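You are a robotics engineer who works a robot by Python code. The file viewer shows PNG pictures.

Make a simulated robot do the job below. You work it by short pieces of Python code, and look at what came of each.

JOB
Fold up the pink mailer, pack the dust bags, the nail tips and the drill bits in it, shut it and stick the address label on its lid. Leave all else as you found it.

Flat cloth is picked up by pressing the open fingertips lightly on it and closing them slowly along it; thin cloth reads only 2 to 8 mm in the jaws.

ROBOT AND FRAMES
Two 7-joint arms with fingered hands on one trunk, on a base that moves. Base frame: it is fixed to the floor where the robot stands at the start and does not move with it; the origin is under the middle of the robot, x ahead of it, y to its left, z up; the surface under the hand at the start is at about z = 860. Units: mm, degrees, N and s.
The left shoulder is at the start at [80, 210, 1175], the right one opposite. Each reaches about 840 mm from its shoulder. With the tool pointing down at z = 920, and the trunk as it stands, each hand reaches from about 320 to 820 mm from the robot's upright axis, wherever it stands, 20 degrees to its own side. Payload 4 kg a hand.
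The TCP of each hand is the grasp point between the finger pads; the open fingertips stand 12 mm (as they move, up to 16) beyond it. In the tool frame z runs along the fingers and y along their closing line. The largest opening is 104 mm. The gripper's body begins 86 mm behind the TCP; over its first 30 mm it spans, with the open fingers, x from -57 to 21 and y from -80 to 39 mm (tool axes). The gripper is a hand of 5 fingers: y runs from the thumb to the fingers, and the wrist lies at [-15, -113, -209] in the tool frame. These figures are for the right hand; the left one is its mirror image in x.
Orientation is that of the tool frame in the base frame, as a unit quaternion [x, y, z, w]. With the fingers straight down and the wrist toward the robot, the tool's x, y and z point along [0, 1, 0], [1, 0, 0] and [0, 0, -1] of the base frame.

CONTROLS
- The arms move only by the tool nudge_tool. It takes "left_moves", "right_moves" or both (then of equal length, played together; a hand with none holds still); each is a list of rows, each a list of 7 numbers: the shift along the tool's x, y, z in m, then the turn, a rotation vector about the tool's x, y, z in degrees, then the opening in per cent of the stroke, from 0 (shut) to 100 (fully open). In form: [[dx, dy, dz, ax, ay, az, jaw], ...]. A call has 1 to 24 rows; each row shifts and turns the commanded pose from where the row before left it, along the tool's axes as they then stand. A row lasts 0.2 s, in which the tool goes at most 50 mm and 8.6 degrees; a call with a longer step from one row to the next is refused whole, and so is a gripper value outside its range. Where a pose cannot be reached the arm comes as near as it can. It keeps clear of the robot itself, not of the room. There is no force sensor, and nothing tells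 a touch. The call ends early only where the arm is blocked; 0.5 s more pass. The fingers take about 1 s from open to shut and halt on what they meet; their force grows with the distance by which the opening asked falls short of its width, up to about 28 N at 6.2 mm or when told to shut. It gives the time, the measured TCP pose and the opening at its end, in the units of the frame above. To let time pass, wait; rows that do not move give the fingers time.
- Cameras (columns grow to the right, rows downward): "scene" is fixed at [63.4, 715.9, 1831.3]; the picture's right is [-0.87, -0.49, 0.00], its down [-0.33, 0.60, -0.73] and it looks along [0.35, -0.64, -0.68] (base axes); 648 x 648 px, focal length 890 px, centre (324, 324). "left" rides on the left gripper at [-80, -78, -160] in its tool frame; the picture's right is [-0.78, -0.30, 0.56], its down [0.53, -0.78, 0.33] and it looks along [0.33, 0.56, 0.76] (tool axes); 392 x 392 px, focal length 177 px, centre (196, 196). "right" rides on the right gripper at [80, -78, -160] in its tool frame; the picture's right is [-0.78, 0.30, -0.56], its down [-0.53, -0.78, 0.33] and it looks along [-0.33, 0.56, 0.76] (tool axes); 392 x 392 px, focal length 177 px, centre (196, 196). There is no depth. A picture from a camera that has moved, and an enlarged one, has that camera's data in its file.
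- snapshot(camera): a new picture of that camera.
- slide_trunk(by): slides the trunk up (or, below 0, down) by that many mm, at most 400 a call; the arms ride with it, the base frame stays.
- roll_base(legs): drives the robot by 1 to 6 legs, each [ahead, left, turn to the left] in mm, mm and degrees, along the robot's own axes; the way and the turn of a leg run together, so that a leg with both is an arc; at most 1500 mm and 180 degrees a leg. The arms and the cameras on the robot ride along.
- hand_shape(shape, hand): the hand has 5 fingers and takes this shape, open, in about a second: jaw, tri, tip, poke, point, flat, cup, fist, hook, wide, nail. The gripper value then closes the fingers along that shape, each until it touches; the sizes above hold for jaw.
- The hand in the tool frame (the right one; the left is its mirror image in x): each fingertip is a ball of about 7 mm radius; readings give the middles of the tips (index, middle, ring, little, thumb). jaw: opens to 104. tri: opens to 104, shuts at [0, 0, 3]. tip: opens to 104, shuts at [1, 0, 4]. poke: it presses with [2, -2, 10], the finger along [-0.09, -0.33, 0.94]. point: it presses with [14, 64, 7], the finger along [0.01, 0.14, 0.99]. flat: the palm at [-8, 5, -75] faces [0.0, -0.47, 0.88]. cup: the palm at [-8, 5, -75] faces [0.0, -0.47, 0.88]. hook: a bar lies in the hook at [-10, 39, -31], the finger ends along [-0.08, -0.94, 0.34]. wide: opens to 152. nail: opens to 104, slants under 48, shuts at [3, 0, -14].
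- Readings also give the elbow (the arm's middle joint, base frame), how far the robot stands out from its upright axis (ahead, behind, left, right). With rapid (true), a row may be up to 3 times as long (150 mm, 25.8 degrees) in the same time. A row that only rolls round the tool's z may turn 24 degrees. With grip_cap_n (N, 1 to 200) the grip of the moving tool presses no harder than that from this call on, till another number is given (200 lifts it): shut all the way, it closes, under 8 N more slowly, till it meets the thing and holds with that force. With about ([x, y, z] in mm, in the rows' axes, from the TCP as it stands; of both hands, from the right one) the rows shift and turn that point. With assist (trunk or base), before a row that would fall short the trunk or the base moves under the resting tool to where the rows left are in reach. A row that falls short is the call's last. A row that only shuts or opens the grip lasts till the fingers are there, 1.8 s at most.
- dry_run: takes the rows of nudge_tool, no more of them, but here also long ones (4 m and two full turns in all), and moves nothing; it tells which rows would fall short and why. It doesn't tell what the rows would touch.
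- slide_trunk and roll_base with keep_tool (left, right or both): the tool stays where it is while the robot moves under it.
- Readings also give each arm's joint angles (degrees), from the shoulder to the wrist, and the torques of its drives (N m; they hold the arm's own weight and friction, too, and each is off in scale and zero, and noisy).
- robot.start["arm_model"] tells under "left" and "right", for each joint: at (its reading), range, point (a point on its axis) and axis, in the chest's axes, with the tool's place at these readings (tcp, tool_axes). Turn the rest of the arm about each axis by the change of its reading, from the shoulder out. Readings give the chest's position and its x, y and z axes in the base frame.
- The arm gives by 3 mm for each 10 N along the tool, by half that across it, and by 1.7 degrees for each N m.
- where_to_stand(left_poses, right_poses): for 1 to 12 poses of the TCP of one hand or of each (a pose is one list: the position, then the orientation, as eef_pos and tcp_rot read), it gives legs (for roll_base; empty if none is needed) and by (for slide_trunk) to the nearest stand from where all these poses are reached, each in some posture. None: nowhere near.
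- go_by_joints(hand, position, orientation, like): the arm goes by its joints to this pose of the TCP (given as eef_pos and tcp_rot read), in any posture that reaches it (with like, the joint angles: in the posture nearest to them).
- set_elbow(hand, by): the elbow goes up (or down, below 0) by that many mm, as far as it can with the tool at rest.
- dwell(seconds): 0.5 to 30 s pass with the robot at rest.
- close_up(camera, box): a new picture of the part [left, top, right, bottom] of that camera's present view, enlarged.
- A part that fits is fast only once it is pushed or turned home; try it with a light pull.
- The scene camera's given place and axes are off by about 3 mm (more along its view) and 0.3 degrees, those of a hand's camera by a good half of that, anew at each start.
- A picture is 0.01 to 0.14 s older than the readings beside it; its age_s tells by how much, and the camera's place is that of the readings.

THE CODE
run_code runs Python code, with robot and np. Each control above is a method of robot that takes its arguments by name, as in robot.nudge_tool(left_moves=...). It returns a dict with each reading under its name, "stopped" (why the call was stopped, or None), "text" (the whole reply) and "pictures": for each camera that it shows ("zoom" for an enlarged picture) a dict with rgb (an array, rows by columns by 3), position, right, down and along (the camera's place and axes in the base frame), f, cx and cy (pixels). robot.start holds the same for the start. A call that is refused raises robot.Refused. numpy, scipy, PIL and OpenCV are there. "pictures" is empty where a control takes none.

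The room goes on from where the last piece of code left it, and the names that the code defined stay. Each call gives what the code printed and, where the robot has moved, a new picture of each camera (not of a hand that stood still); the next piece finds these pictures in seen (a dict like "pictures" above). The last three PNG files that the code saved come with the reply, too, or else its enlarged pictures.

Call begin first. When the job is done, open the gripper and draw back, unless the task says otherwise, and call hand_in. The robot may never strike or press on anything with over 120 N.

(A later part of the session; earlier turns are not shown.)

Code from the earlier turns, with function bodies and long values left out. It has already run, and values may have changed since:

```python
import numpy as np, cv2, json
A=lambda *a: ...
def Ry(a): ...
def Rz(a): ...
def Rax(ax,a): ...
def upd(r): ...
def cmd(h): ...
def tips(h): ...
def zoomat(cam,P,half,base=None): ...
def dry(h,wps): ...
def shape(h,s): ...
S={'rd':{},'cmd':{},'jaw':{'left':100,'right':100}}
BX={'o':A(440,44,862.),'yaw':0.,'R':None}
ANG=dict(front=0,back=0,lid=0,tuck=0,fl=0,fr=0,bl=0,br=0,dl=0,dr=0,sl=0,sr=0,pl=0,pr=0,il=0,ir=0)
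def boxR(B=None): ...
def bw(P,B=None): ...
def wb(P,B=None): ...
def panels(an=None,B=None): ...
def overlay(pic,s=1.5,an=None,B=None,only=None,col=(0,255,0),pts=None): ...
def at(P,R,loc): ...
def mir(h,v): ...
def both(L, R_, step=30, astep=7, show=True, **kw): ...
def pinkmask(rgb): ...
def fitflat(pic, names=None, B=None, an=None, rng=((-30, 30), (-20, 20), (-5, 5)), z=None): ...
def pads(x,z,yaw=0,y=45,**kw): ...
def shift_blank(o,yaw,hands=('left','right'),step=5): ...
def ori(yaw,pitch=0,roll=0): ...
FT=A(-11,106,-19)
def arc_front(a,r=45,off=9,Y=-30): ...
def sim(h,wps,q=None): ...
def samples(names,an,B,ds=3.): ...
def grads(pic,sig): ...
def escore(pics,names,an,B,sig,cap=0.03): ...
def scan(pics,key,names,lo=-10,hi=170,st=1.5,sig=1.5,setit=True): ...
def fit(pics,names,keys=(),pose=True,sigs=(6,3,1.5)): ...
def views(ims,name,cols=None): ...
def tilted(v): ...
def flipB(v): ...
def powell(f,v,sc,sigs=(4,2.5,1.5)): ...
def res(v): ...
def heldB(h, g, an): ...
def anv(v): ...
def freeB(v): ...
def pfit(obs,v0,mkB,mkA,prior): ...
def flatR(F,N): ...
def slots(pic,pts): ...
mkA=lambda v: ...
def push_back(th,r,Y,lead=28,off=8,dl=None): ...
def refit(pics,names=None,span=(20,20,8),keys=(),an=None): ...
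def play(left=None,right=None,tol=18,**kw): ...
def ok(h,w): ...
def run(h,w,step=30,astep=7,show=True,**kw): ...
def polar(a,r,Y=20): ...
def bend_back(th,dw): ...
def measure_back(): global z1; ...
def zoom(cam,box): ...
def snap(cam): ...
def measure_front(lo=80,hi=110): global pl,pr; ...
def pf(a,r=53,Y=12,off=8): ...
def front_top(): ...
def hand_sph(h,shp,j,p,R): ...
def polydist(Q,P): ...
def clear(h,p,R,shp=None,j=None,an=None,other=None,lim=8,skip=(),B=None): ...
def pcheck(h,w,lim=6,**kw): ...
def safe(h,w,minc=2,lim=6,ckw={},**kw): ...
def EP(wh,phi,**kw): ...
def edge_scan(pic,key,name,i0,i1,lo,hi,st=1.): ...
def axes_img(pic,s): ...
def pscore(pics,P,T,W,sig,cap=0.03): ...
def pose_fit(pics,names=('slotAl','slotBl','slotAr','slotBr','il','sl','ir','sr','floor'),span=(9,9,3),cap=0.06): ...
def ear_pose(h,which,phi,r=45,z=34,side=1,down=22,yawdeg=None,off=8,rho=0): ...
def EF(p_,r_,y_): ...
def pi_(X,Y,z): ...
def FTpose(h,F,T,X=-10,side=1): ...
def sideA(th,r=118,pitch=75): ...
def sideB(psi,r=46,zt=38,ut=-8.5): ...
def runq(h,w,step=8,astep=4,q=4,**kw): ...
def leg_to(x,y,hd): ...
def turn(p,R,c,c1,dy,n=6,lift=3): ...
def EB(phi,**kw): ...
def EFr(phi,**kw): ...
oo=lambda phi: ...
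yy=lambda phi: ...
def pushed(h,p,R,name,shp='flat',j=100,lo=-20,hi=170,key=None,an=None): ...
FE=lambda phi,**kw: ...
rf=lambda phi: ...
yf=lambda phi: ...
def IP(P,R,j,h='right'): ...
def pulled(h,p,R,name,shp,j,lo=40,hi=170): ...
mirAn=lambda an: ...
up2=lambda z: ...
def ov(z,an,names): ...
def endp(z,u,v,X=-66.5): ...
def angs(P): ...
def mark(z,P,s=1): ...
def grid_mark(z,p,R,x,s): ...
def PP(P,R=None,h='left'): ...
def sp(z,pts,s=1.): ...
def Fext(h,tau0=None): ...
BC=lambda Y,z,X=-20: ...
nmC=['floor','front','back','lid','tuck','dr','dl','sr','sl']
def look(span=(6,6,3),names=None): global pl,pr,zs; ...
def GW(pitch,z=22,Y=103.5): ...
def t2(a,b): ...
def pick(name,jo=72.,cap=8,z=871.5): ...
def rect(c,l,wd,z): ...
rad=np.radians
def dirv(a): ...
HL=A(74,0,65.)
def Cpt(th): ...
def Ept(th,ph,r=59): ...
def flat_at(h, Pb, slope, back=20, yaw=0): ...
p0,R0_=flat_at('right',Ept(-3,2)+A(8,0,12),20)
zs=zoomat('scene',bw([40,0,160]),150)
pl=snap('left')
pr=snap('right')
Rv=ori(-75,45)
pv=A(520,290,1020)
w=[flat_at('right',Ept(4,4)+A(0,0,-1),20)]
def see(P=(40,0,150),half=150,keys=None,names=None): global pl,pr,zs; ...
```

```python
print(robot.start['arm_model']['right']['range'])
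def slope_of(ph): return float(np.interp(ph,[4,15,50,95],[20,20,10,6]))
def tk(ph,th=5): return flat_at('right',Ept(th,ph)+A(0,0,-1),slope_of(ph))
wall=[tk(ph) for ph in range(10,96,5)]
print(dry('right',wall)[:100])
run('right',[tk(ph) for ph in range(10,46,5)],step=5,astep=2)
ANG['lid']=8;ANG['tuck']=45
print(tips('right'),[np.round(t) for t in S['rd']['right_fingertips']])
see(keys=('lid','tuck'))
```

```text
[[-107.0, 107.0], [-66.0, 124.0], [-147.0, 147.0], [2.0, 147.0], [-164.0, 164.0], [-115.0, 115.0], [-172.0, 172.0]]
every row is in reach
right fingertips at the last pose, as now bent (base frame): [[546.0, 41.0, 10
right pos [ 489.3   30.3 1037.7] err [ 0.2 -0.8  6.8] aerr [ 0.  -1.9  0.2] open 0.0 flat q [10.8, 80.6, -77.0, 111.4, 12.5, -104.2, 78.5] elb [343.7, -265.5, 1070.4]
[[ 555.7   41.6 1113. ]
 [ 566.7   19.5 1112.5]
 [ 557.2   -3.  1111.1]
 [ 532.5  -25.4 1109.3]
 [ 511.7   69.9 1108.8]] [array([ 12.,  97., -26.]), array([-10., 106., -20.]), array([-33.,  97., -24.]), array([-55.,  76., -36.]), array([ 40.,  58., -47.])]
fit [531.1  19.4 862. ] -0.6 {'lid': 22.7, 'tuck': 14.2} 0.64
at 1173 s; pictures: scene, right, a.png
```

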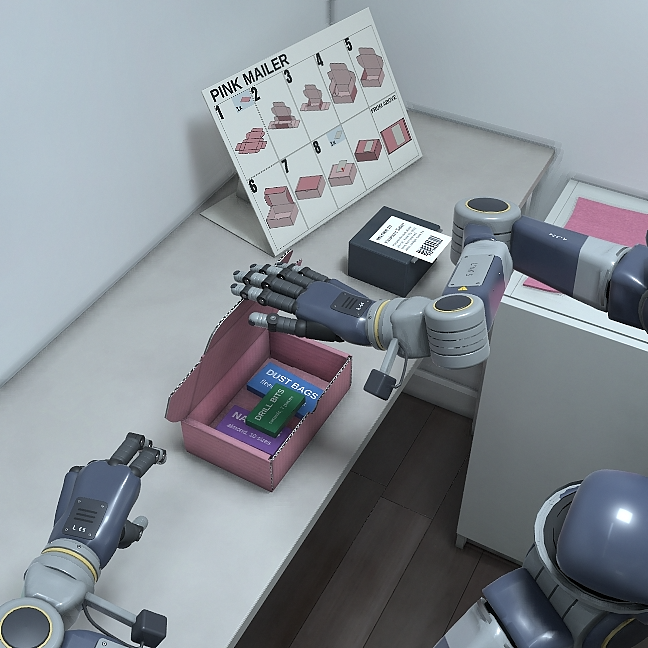

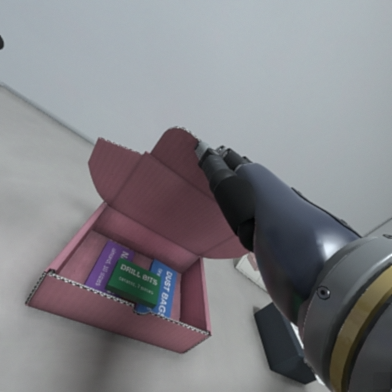

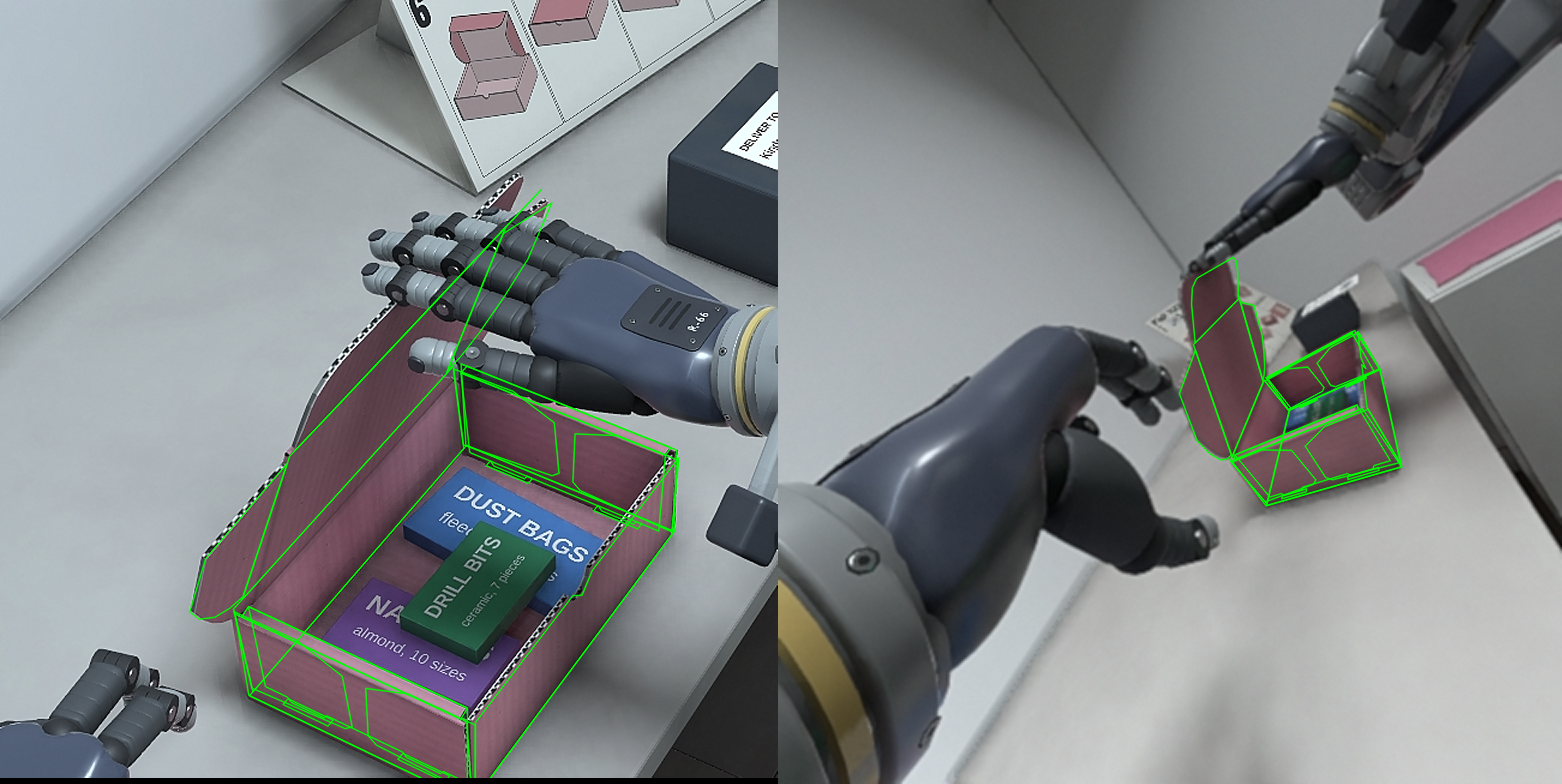

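```python
p,R=cmd('right')
run('right',[(p+A(3,0,-12),R)],step=3)
def mtip(h):
    return wb(tips(h)[1])
print(mtip('right'))
zs=zoomat('scene',bw([40,0,150]),150); pl=snap('left'); pr=snap('right')
def grid_lt(pics,lr,tr,names=('lid','tuck','dl','dr')):
    best=max((escore(pics,list(names),{**ANG,'lid':a,'tuck':b},BX,2.5),a,b) for a in lr for b in tr)
    ANG['lid'],ANG['tuck']=best[1:]; print('grid',best)
grid_lt([zs,pl,pr],np.arange(0,35,2.),np.arange(-10,80,4.))
fit([zs,pl,pr],nmC,keys=('lid','tuck'),sigs=(2.5,1.5))
views([overlay(zs,1.2),overlay(pl,2)],'a.png')
```

```text
right pos [ 493.5   31.5 1021.9] err [1.4 0.4 3. ] aerr [-0.1 -1.2  0.2] open 95.9 flat q [11.6, 79.4, -79.2, 110.8, 11.7, -102.5, 79.8] elb [340.6, -268.3, 1065.8]
[ 40.8   1.3 232.3]
grid (np.float64(0.6236374511512729), np.float64(8.0), np.float64(54.0))
fit [537.9  17.3 862. ] -0.2 {'lid': 10.1, 'tuck': 54.4} 0.65
at 1174 s; pictures: scene, right, a.png
```

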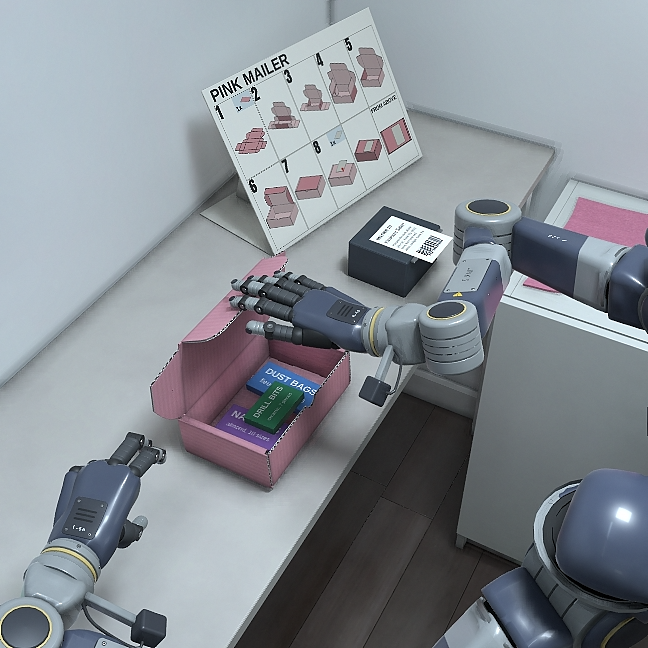

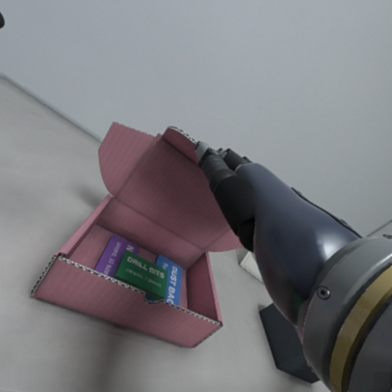

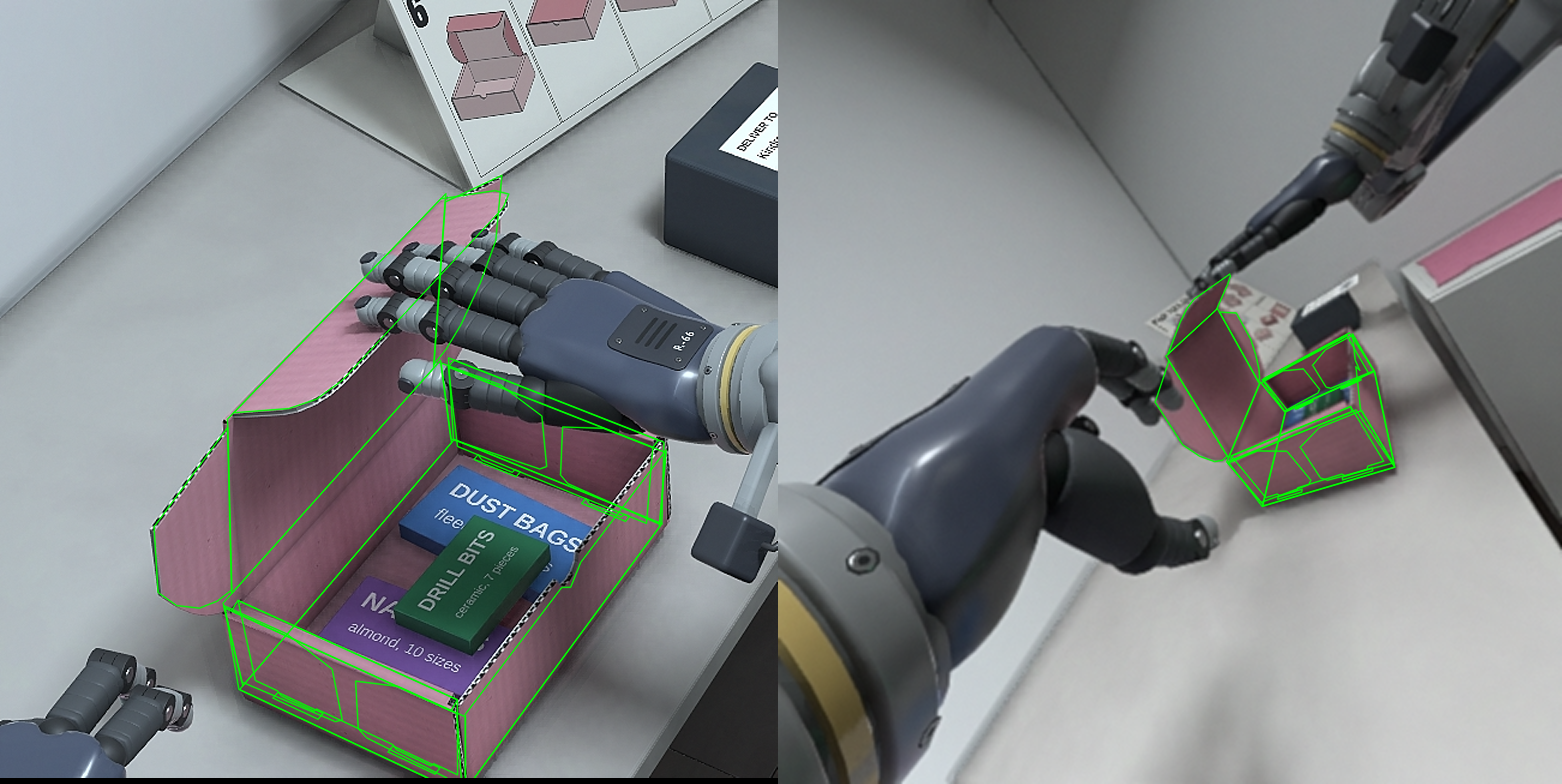

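```python
from scipy.optimize import minimize
def tiltB(ox,oy,yaw,t):
    Rb=Rz(yaw)@Ry(t)   # t>0: front (−X) rises
    piv=A(ox,oy,862)+Rz(yaw)@A(70,0,0)
    return dict(o=piv-Rb@A(70,0,0),yaw=yaw,R=Rb)
def fit_t(pics,keys=('lid','tuck'),x0=None,names=None):
    names=names or nmC
    x=np.r_[x0 if x0 is not None else [BX['o'][0],BX['o'][1],BX['yaw'],0],[ANG[k] for k in keys]]
    for sg in (3,1.5):
        f=lambda x:-escore(pics,names,{**ANG,**dict(zip(keys,x[4:]))},tiltB(*x[:4]),sg)
        r=minimize(f,x,method='Nelder-Mead',options=dict(initial_simplex=np.vstack([x,x+np.eye(len(x))*2]),maxfev=500,xatol=.1,fatol=1e-4)); x=r.x
    print('fit_t',np.round(x,1),-r.fun); return x
x=fit_t([zs,pl,pr],x0=[532,19.5,-.6,3])
B=tiltB(*x[:4]); an={**ANG,'lid':x[4],'tuck':x[5]}
views([overlay(zs,1.2,an=an,B=B),overlay(pl,2,an=an,B=B)],'a.png')
```

```text
fit_t [533.6  18.7  -0.2   3.2  13.   53.9] 0.664044260614037
at 1174 s; pictures: a.png
```

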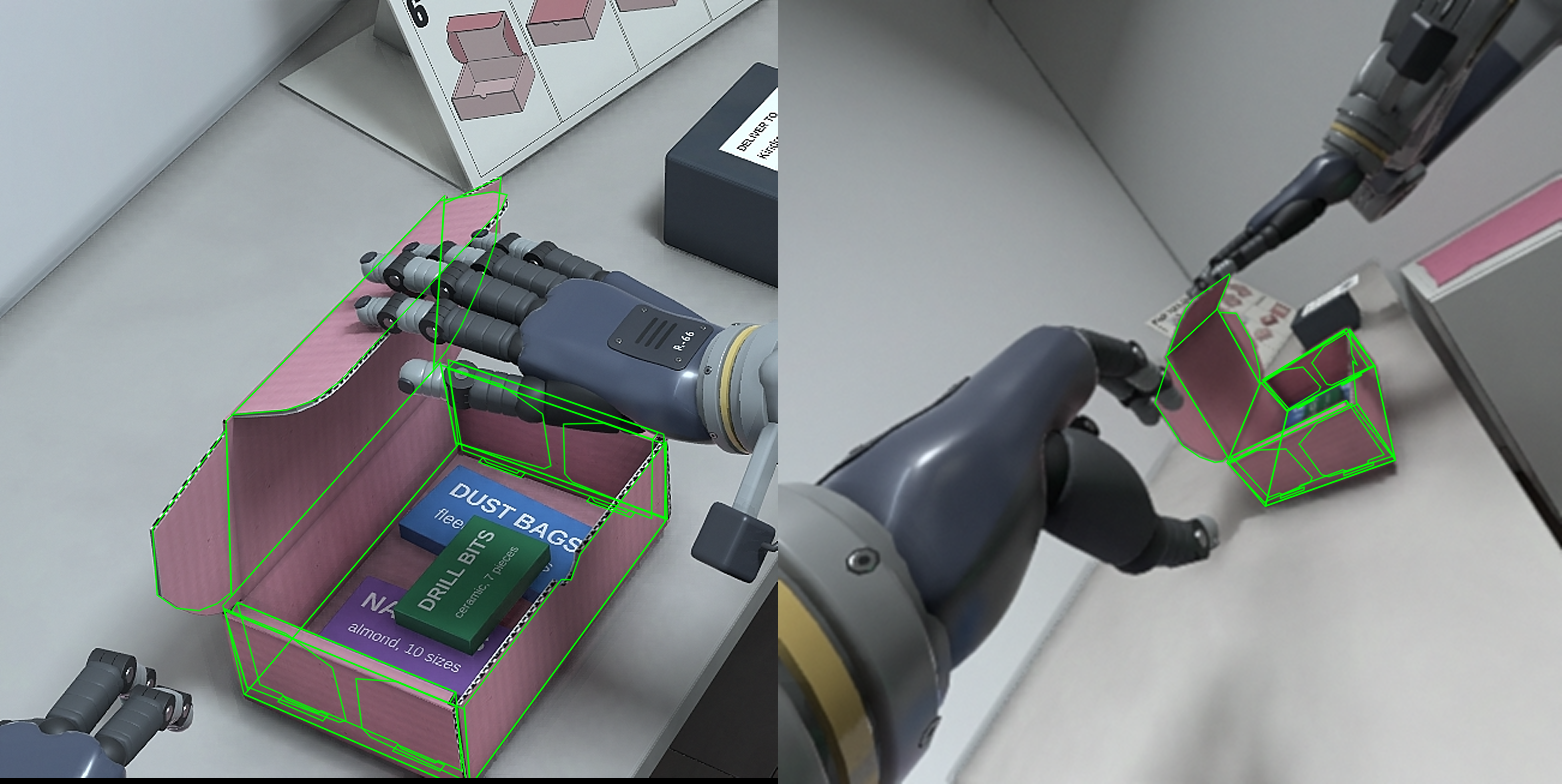

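```python
BX.update(o=A(533.2,18.9,862),yaw=-.3,R=None)
p,R=cmd('right')
run('right',[(p+A(-13,0,-4),R),(p+A(-27,0,-25),R)],step=4)
print(mtip('right'))
zs=zoomat('scene',bw([40,0,150]),150); pl=snap('left'); pr=snap('right')
ANG['lid']=16;ANG['tuck']=70
x=fit_t([zs,pl,pr],x0=[533,19,-.3,.5])
B=tiltB(*x[:4]); an={**ANG,'lid':x[4],'tuck':x[5]}
views([overlay(zs,1.2,an=an,B=B),overlay(pl,2,an=an,B=B)],'a.png')
```

```text
right pos [466.5  30.6 997. ] err [ 1.4 -0.5  3.1] aerr [-0.3 -1.   0.1] open 95.9 flat q [11.0, 76.6, -83.8, 115.0, 8.5, -106.2, 83.7] elb [340.4, -266.5, 1051.4]
[ 11.4   0.5 209.6]
fit_t [533.7  19.1  -0.   -0.7  16.   72.4] 0.6666712082573238
at 1177 s; pictures: scene, right, a.png
```

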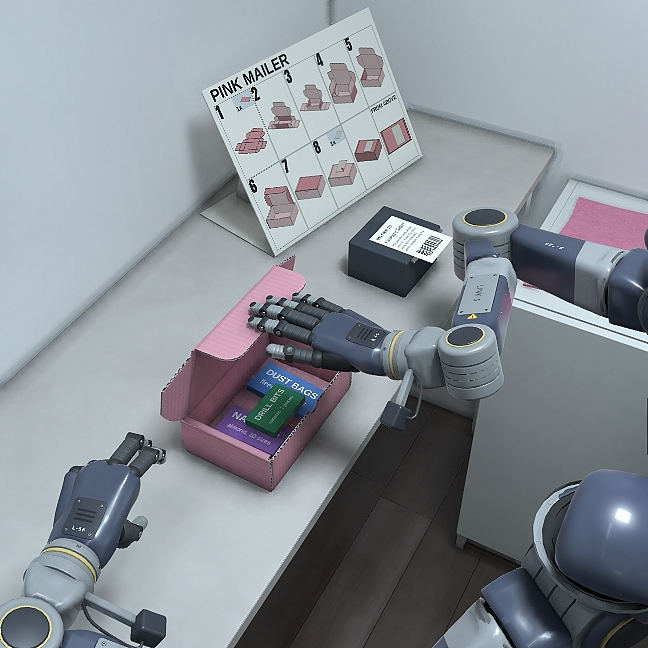

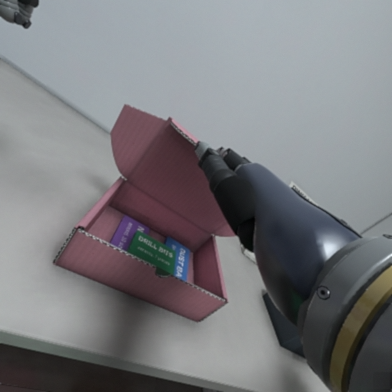

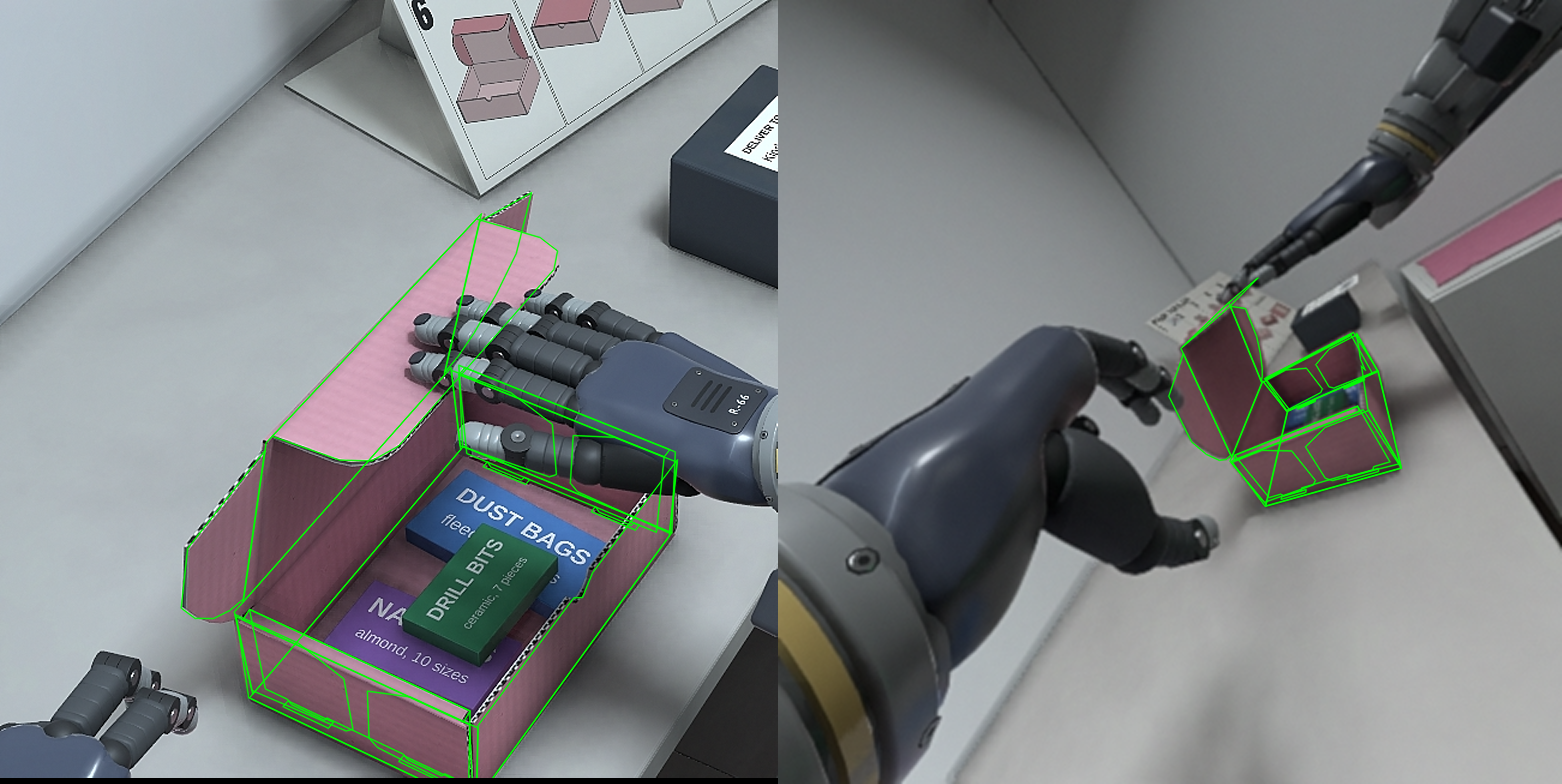

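```python
p,R=cmd('right')
run('right',[(p+A(-1.5,0,-16),R)],step=4)
print(mtip('right'))
zs=zoomat('scene',bw([40,0,150]),150); pl=snap('left'); pr=snap('right')
ANG['lid']=16;ANG['tuck']=92
x=fit_t([zs,pl,pr],x0=[533,19,-.3,.5])
B=tiltB(*x[:4]); an={**ANG,'lid':x[4],'tuck':x[5]}
views([overlay(zs,1.2,an=an,B=B),overlay(pl,2,an=an,B=B)],'a.png')
```

```text
right pos [464.5  29.8 979.6] err [ 0.9 -1.3  1.7] aerr [-0.1 -1.1  0.1] open 95.9 flat q [11.3, 74.6, -86.4, 115.2, 5.9, -105.9, 85.3] elb [337.8, -267.8, 1043.4]
[ 10.   -0.9 193.1]
fit_t [533.9  18.7  -0.7  -1.3  18.6  93.5] 0.6658263487193082
at 1179 s; pictures: scene, right, a.png
```

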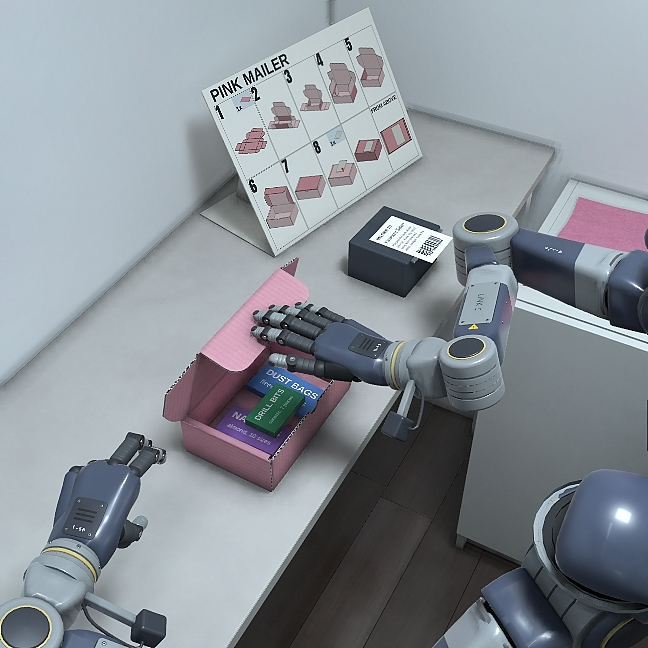

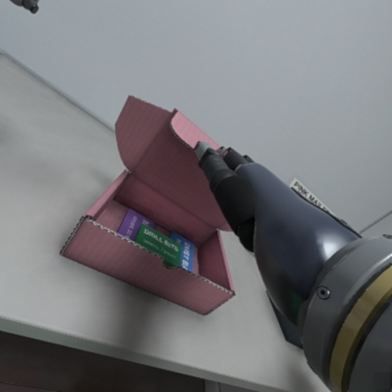

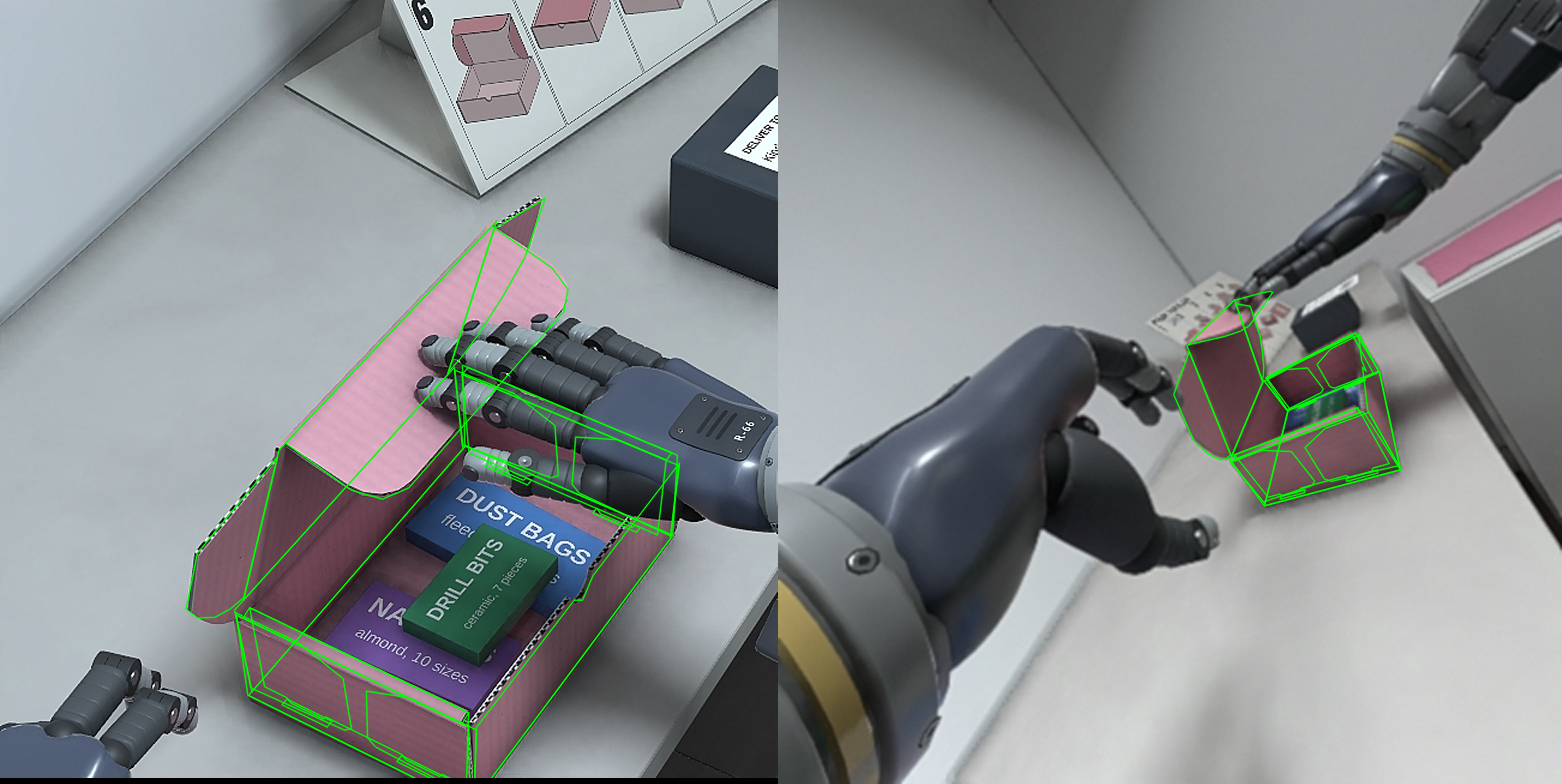

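```python
upd(robot.dwell(seconds=1.5))
p,R=cmd('right')
run('right',[(p+A(8,0,16),R),(p+A(22,0,40),R),(p+A(22,0,65),R)],step=6)
run('right',[(p+A(-20,-120,80),R)])
zs=zoomat('scene',bw([40,0,150]),150); pl=snap('left'); pr=snap('right')
grid_lt([zs,pl,pr],np.arange(-4,15,2.),np.arange(50,80,3.))
fit([zs,pl,pr],nmC,keys=('lid','tuck','dl','dr'),sigs=(2.5,1.5))
views([overlay(zs,1.2),overlay(pl,2)],'a.png')
```

```text
right pos [ 488.7   29.4 1042.6] err [ 3.1 -1.7 -0.3] aerr [-0.2 -0.   0. ] open 0.0 flat q [10.5, 81.0, -75.1, 111.2, 14.7, -105.2, 77.1] elb [343.0, -263.4, 1071.9]
right pos [ 445.8  -91.7 1056.8] err [ 2.2 -2.8 -1.1] aerr [ 0.  -0.2  0.3] open 0.0 flat q [34.6, 78.5, -65.6, 131.7, 24.2, -105.3, 67.8] elb [287.8, -370.3, 1049.9]
grid (np.float64(0.7533697287629701), np.float64(12.0), np.float64(59.0))
fit [531.9  19.9 862. ] -1.1 {'lid': 11.1, 'tuck': 61.5, 'dl': -0.1, 'dr': 3.0} 0.71
at 1185 s; pictures: scene, right, a.png
```

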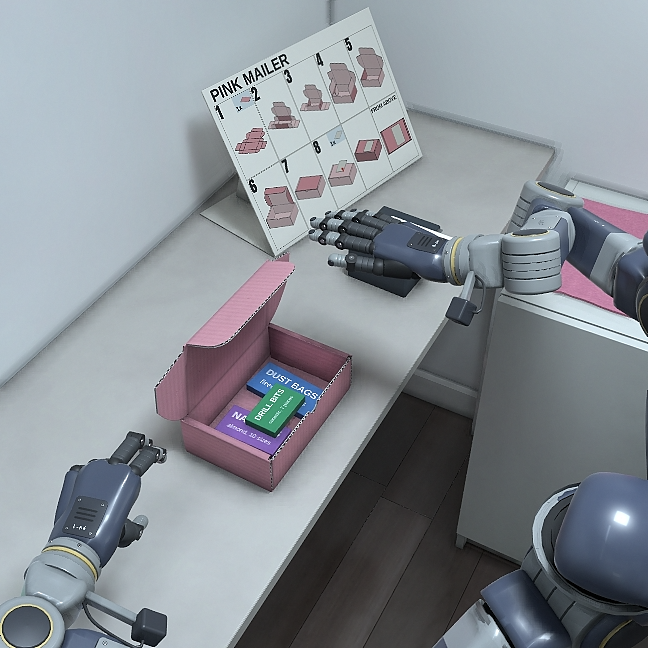

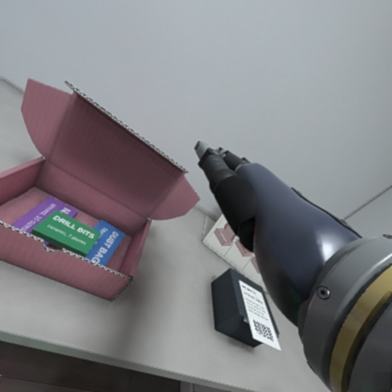

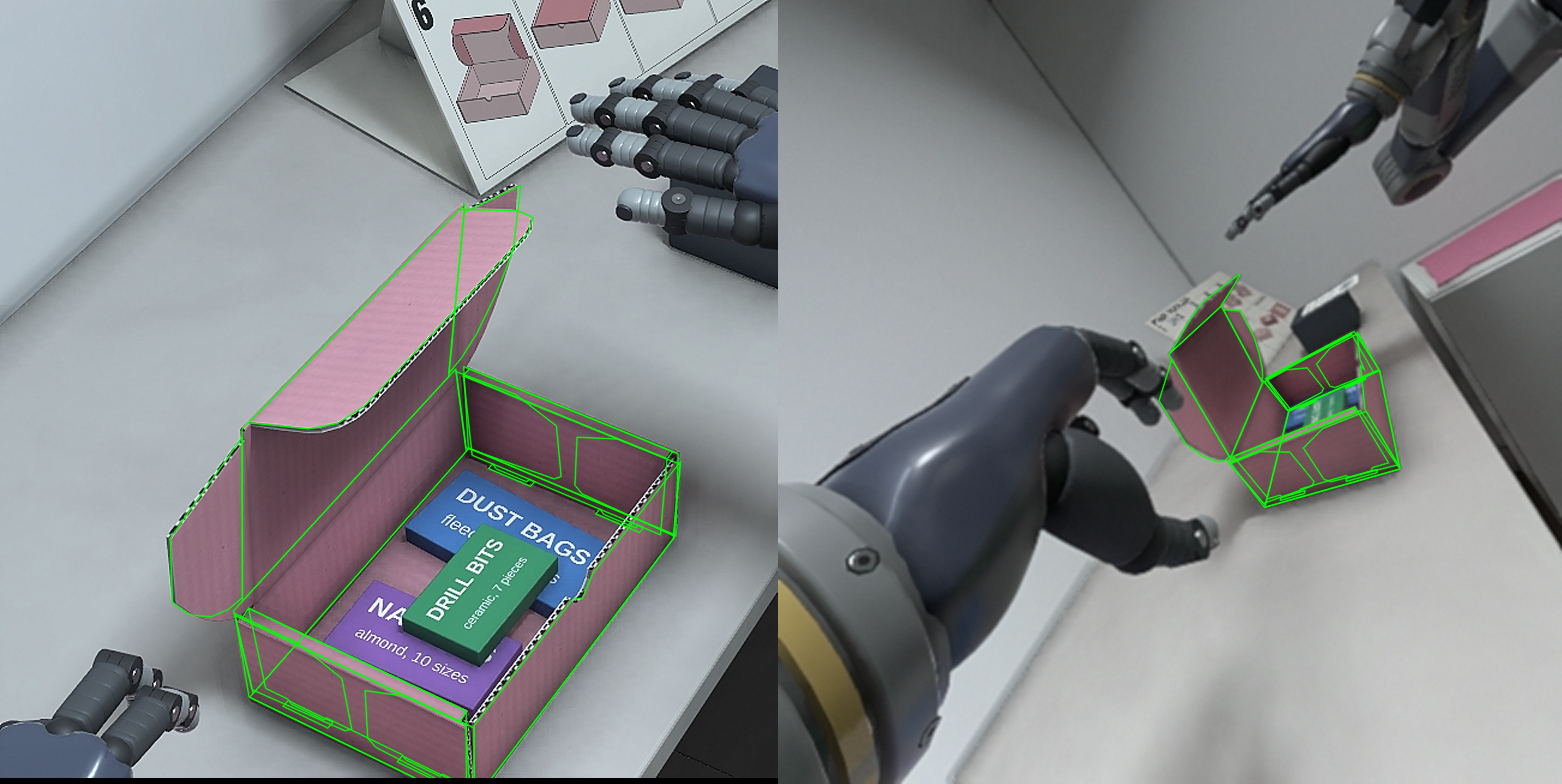

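```python
def holder(h,dz=0,dx=0,yaw=0):
    R=ori(BX['yaw']+yaw,0); return bw([dx,-3,12+dz]),R
for dx,dz in [(0,0),(0,20),(0,40),(0,60),(-20,60),(-40,65),(-80,70),(-120,80)]:
    p,R=holder('right',dz,dx); print(dx,dz,clear('right',p,R,shp='tip',j=72,lim=15))
C,r,nm=hand_sph('right','tip',72,*holder('right'))
for c,rr,n in zip(C,r,nm):
    if n.endswith('tip') or n in('cam','wrist'): print(n,np.round(wb(c)),rr)
def flap_frame(side,th,psi):
    # side=+1 left, -1 right; returns hinge origin, s dir, d dir, outward normal (box coords)
    es=dirv(th); nin=dirv(th+90)       # lid's inner normal
    ey=A(0,side,0)
    ed=ey*np.cos(rad(psi))+nin*np.sin(rad(psi)); no=-nin*np.cos(rad(psi))+ey*np.sin(rad(psi))
    return HL+98*ey,es,ed,no
def flap_pose(h,th,psi,s,d,yaw,pitch,gap=0,roll=0):
    side=1 if h=='left' else -1
    o,es,ed,no=flap_frame(side,th,psi)
    tip=o+s*es+d*ed+(8.5+gap)*no
    F=A(np.cos(rad(yaw))*np.cos(rad(pitch)),-side*np.sin(rad(yaw))*np.cos(rad(pitch)),-np.sin(rad(pitch)))
    N=A(-np.sin(rad(yaw)),-side*np.cos(rad(yaw)),0); N=Rax(F,side*roll)@N
    Rb=Rz(BX['yaw']); R=flatR(Rb@F,Rb@N)
    return at(bw(tip),R,mir(h,FT)),R
for yaw in (50,60,70):
  for psi in (0,20,40,60,80,95):
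    p,R=flap_pose('left',9,psi,58,46,yaw,22)
    print(yaw,psi,np.round(p),pushed('left',p,R,'dl',an={**ANG,'lid':12.5}),clear('left',p,R,shp='flat',j=100,lim=12,skip=('dl',)),dry('left',[(p,R)])[:22] if psi in(0,95) else '')
```

```text
0 0 floor:idxtip+0 back:idx2+12 table:idxtip+2
0 20 back:idx2+13
0 40 back:idx2+14 lid:idx1+13
0 60 lid:idx1+11
-20 60 front:thtip+4
-40 65 front:thtip+9
-80 70 
-120 80 
idxtip [50. -1. 22.] 8.5
idxtip [47. -1. 15.] 8.0
idxtip [44. -1.  8.] 7.5
midtip [ 13. -12.  39.] 8.5
midtip [  5. -12.  48.] 8.0
midtip [ -3. -12.  56.] 7.5
ringtip [ 11. -29.  43.] 8.5
ringtip [  3. -29.  52.] 8.0
ringtip [ -6. -29.  62.] 7.5
littip [  8. -42.  52.] 8.5
littip [ -0. -41.  60.] 8.0
littip [ -9. -40.  67.] 7.5
thtip [-42.  -2.  30.] 9.0
thtip [-44.  -2.  20.] 8.25
thtip [-45.  -3.   9.] 7.5
wrist [-70. -18. 164.] 40.0
wrist [-84. -18. 183.] 44.0
wrist [-99. -18. 202.] 48.0
wrist [-113.  -18.  221.] 52.0
cam [-82.  77. 178.] 25.0
cam [-86.  72. 182.] 10.0
cam [-88.  50. 185.] 10.0
cam [-90.  29. 189.] 10.0
cam [-92.   7. 192.] 10.0
50 0 [ 506.  152. 1020.] (10.5, 'idx2')  every row is in reach

50 20 [ 490.  152. 1017.] (26.0, 'idx2')  
50 40 [ 475.  147. 1015.] (45.0, 'idxtip')  
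50 60 [ 462.  137. 1013.] (65.0, 'idxtip')  
50 80 [ 454.  123. 1012.] (84.5, 'idxtip')  
50 95 [ 451.  111. 1011.] (98.5, 'idxtip')  every row is in reach

60 0 [ 505.  170. 1020.] (8.0, 'idx2')  every row is in reach

60 20 [ 489.  170. 1017.] (24.5, 'idxtip')  
60 40 [ 474.  165. 1015.] (44.5, 'idxtip')  
60 60 [ 462.  155. 1013.] (64.0, 'idxtip')  
60 80 [ 453.  141. 1012.] (83.0, 'idxtip')  
60 95 [ 450.  129. 1011.] (97.0, 'idxtip')  every row is in reach

70 0 [ 508.  187. 1020.] (5.5, 'idx2')  every row is in reach

70 20 [ 492.  188. 1017.] (24.0, 'idxtip')  
70 40 [ 477.  183. 1015.] (43.5, 'idxtip')  
70 60 [ 464.  173. 1013.] (62.5, 'idxtip')  
70 80 [ 456.  159. 1012.] (81.5, 'idxtip')  
70 95 [ 453.  147. 1011.] (95.5, 'idxtip')  every row is in reach
at 1185 s; pictures: scene
```

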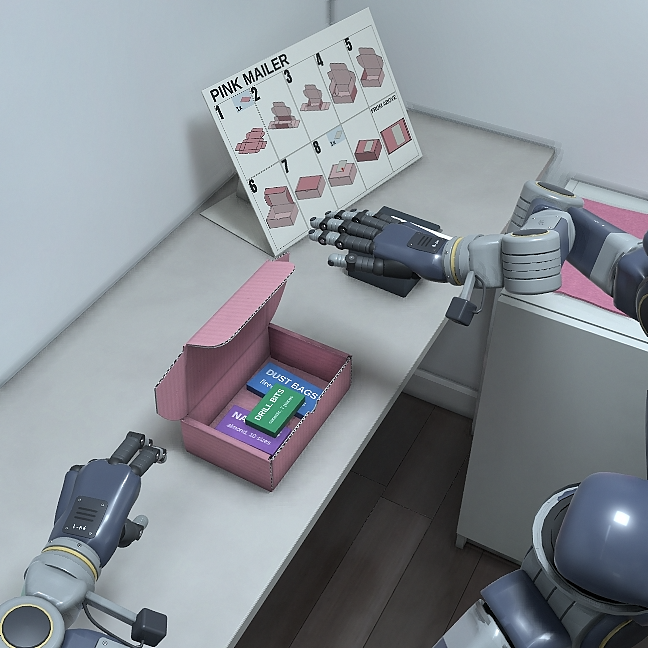

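```python
p,R=cmd('right')
run('right',[(p+A(-40,0,0),R)])
shape('right','tip')
pa,Ra=holder('right',100,-120)
w=[(pa,Ra,72),holder('right',75,-60)+(72,),holder('right',70,-20)+(72,),holder('right',50,0)+(72,),holder('right',22,0)+(72,)]
safe('right',w,step=25)
print([np.round(wb(t)) for t in tips('right')])
zs=zoomat('scene',bw([0,0,60]),130); pr=snap('right')
views([overlay(zs,1.2,only=['floor','front','back']),overlay(pr,2,only=['floor','front','back'])],'a.png')
```

```text
right pos [ 407.6  -89.4 1058.1] err [ 4.  -0.5  0.2] aerr [ 0.1 -0.2  0.2] open 0.0 flat q [32.9, 82.1, -66.7, 138.7, 27.4, -113.1, 75.1] elb [292.8, -365.0, 1073.0]
right pos [533.5  15.4 894.9] err [ 1.7 -1.5 -1.1] aerr [-0.1 -0.1  0.1] open 72.7 tip q [15.4, 84.0, -87.3, 86.9, 48.1, -81.5, 74.8] elb [341.0, -287.4, 1089.9]
[array([46., -4., 27.]), array([ -2., -14.,  80.]), array([ -6., -29.,  89.]), array([ -6., -40.,  94.]), array([-43.,  -4.,  30.])]
at 1190 s; pictures: scene, right, a.png
```

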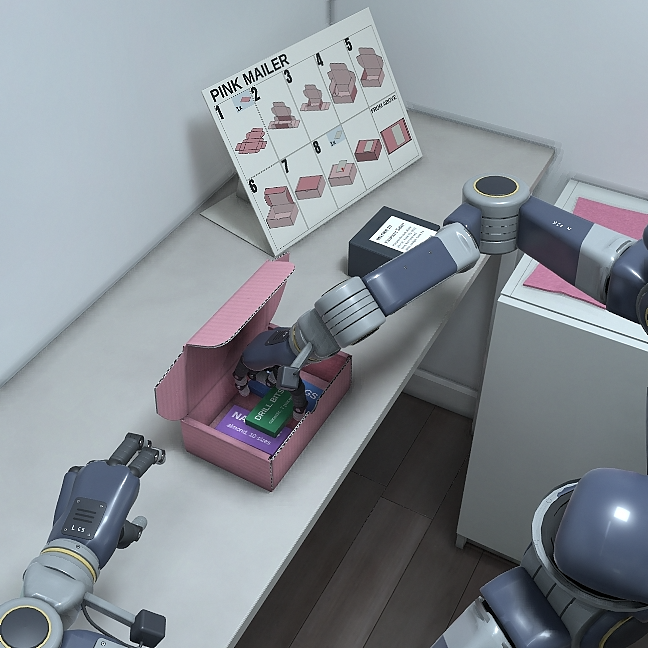

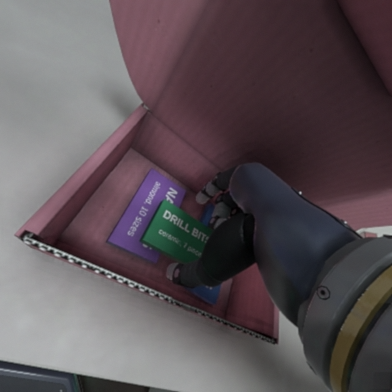

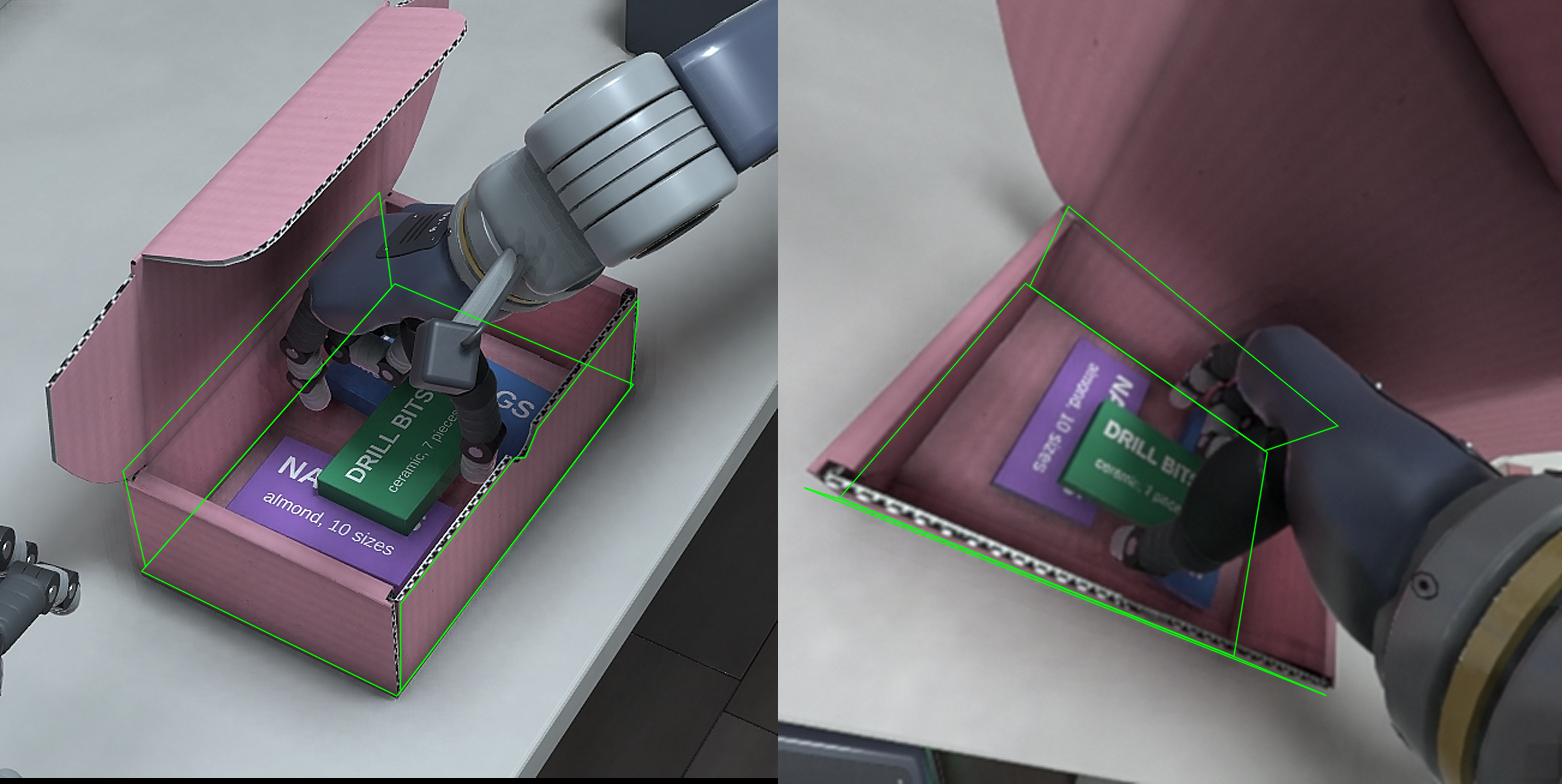

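```python
p,R=holder('right',-9,0)
run('right',[(p+A(0,3,0),R,72)],step=6)
print([np.round(wb(t)) for t in tips('right')])
p,R=cmd('left')
run('left',[(p+A(0,30,10),R)])
shape('left','flat')
p1,R1=flap_pose('left',7.5,0,58,48,62,22,gap=14)
w=[(p1+A(10,110,20),R1,100),(p1+A(8,50,0),R1,100),(p1,R1,100)]
safe('left',w,step=25)
print([np.round(wb(t)) for t in tips('left')])
zs=zoomat('scene',bw([30,60,100]),140); pl=snap('left')
views([overlay(zs,1.2,only=['dl','lid','tuck']),overlay(pl,2,only=['dl','lid','tuck'])],'a.png')
```

```text
right pos [535.   19.7 874. ] err [ 3.2 -0.2  9. ] aerr [ 0.3 -0.5 -0.1] open 73.3 tip q [14.6, 81.0, -88.7, 85.3, 45.0, -79.4, 75.6] elb [341.1, -285.5, 1075.8]
[array([47., -1.,  8.]), array([ -1., -10.,  59.]), array([ -5., -25.,  68.]), array([ -6., -36.,  73.]), array([-44.,   0.,   8.])]
left pos [ 522.   320.6 1034.4] err [2.  0.6 4.4] aerr [-0.2 -0.1  0.1] open 59.6 tri q [52.7, 68.5, -41.5, 49.6, 124.3, -98.1, -74.0] elb [211.1, 454.3, 1000.1]
pcheck left dl:idx2+6@18
left pos [ 525.3  175.6 1027.4] err [4.1 0.7 5.6] aerr [-0.1  0.  -0.1] open 0.3 flat q [50.9, 68.6, -61.9, 68.5, 120.7, -75.4, 28.1] elb [213.4, 450.2, 1006.9]
[array([ 90., 146., 156.]), array([ 93., 147., 131.]), array([ 83., 161., 113.]), array([ 63., 186., 103.]), array([ 67., 169., 199.])]
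at 1198 s; pictures: scene, right, left, a.png
```

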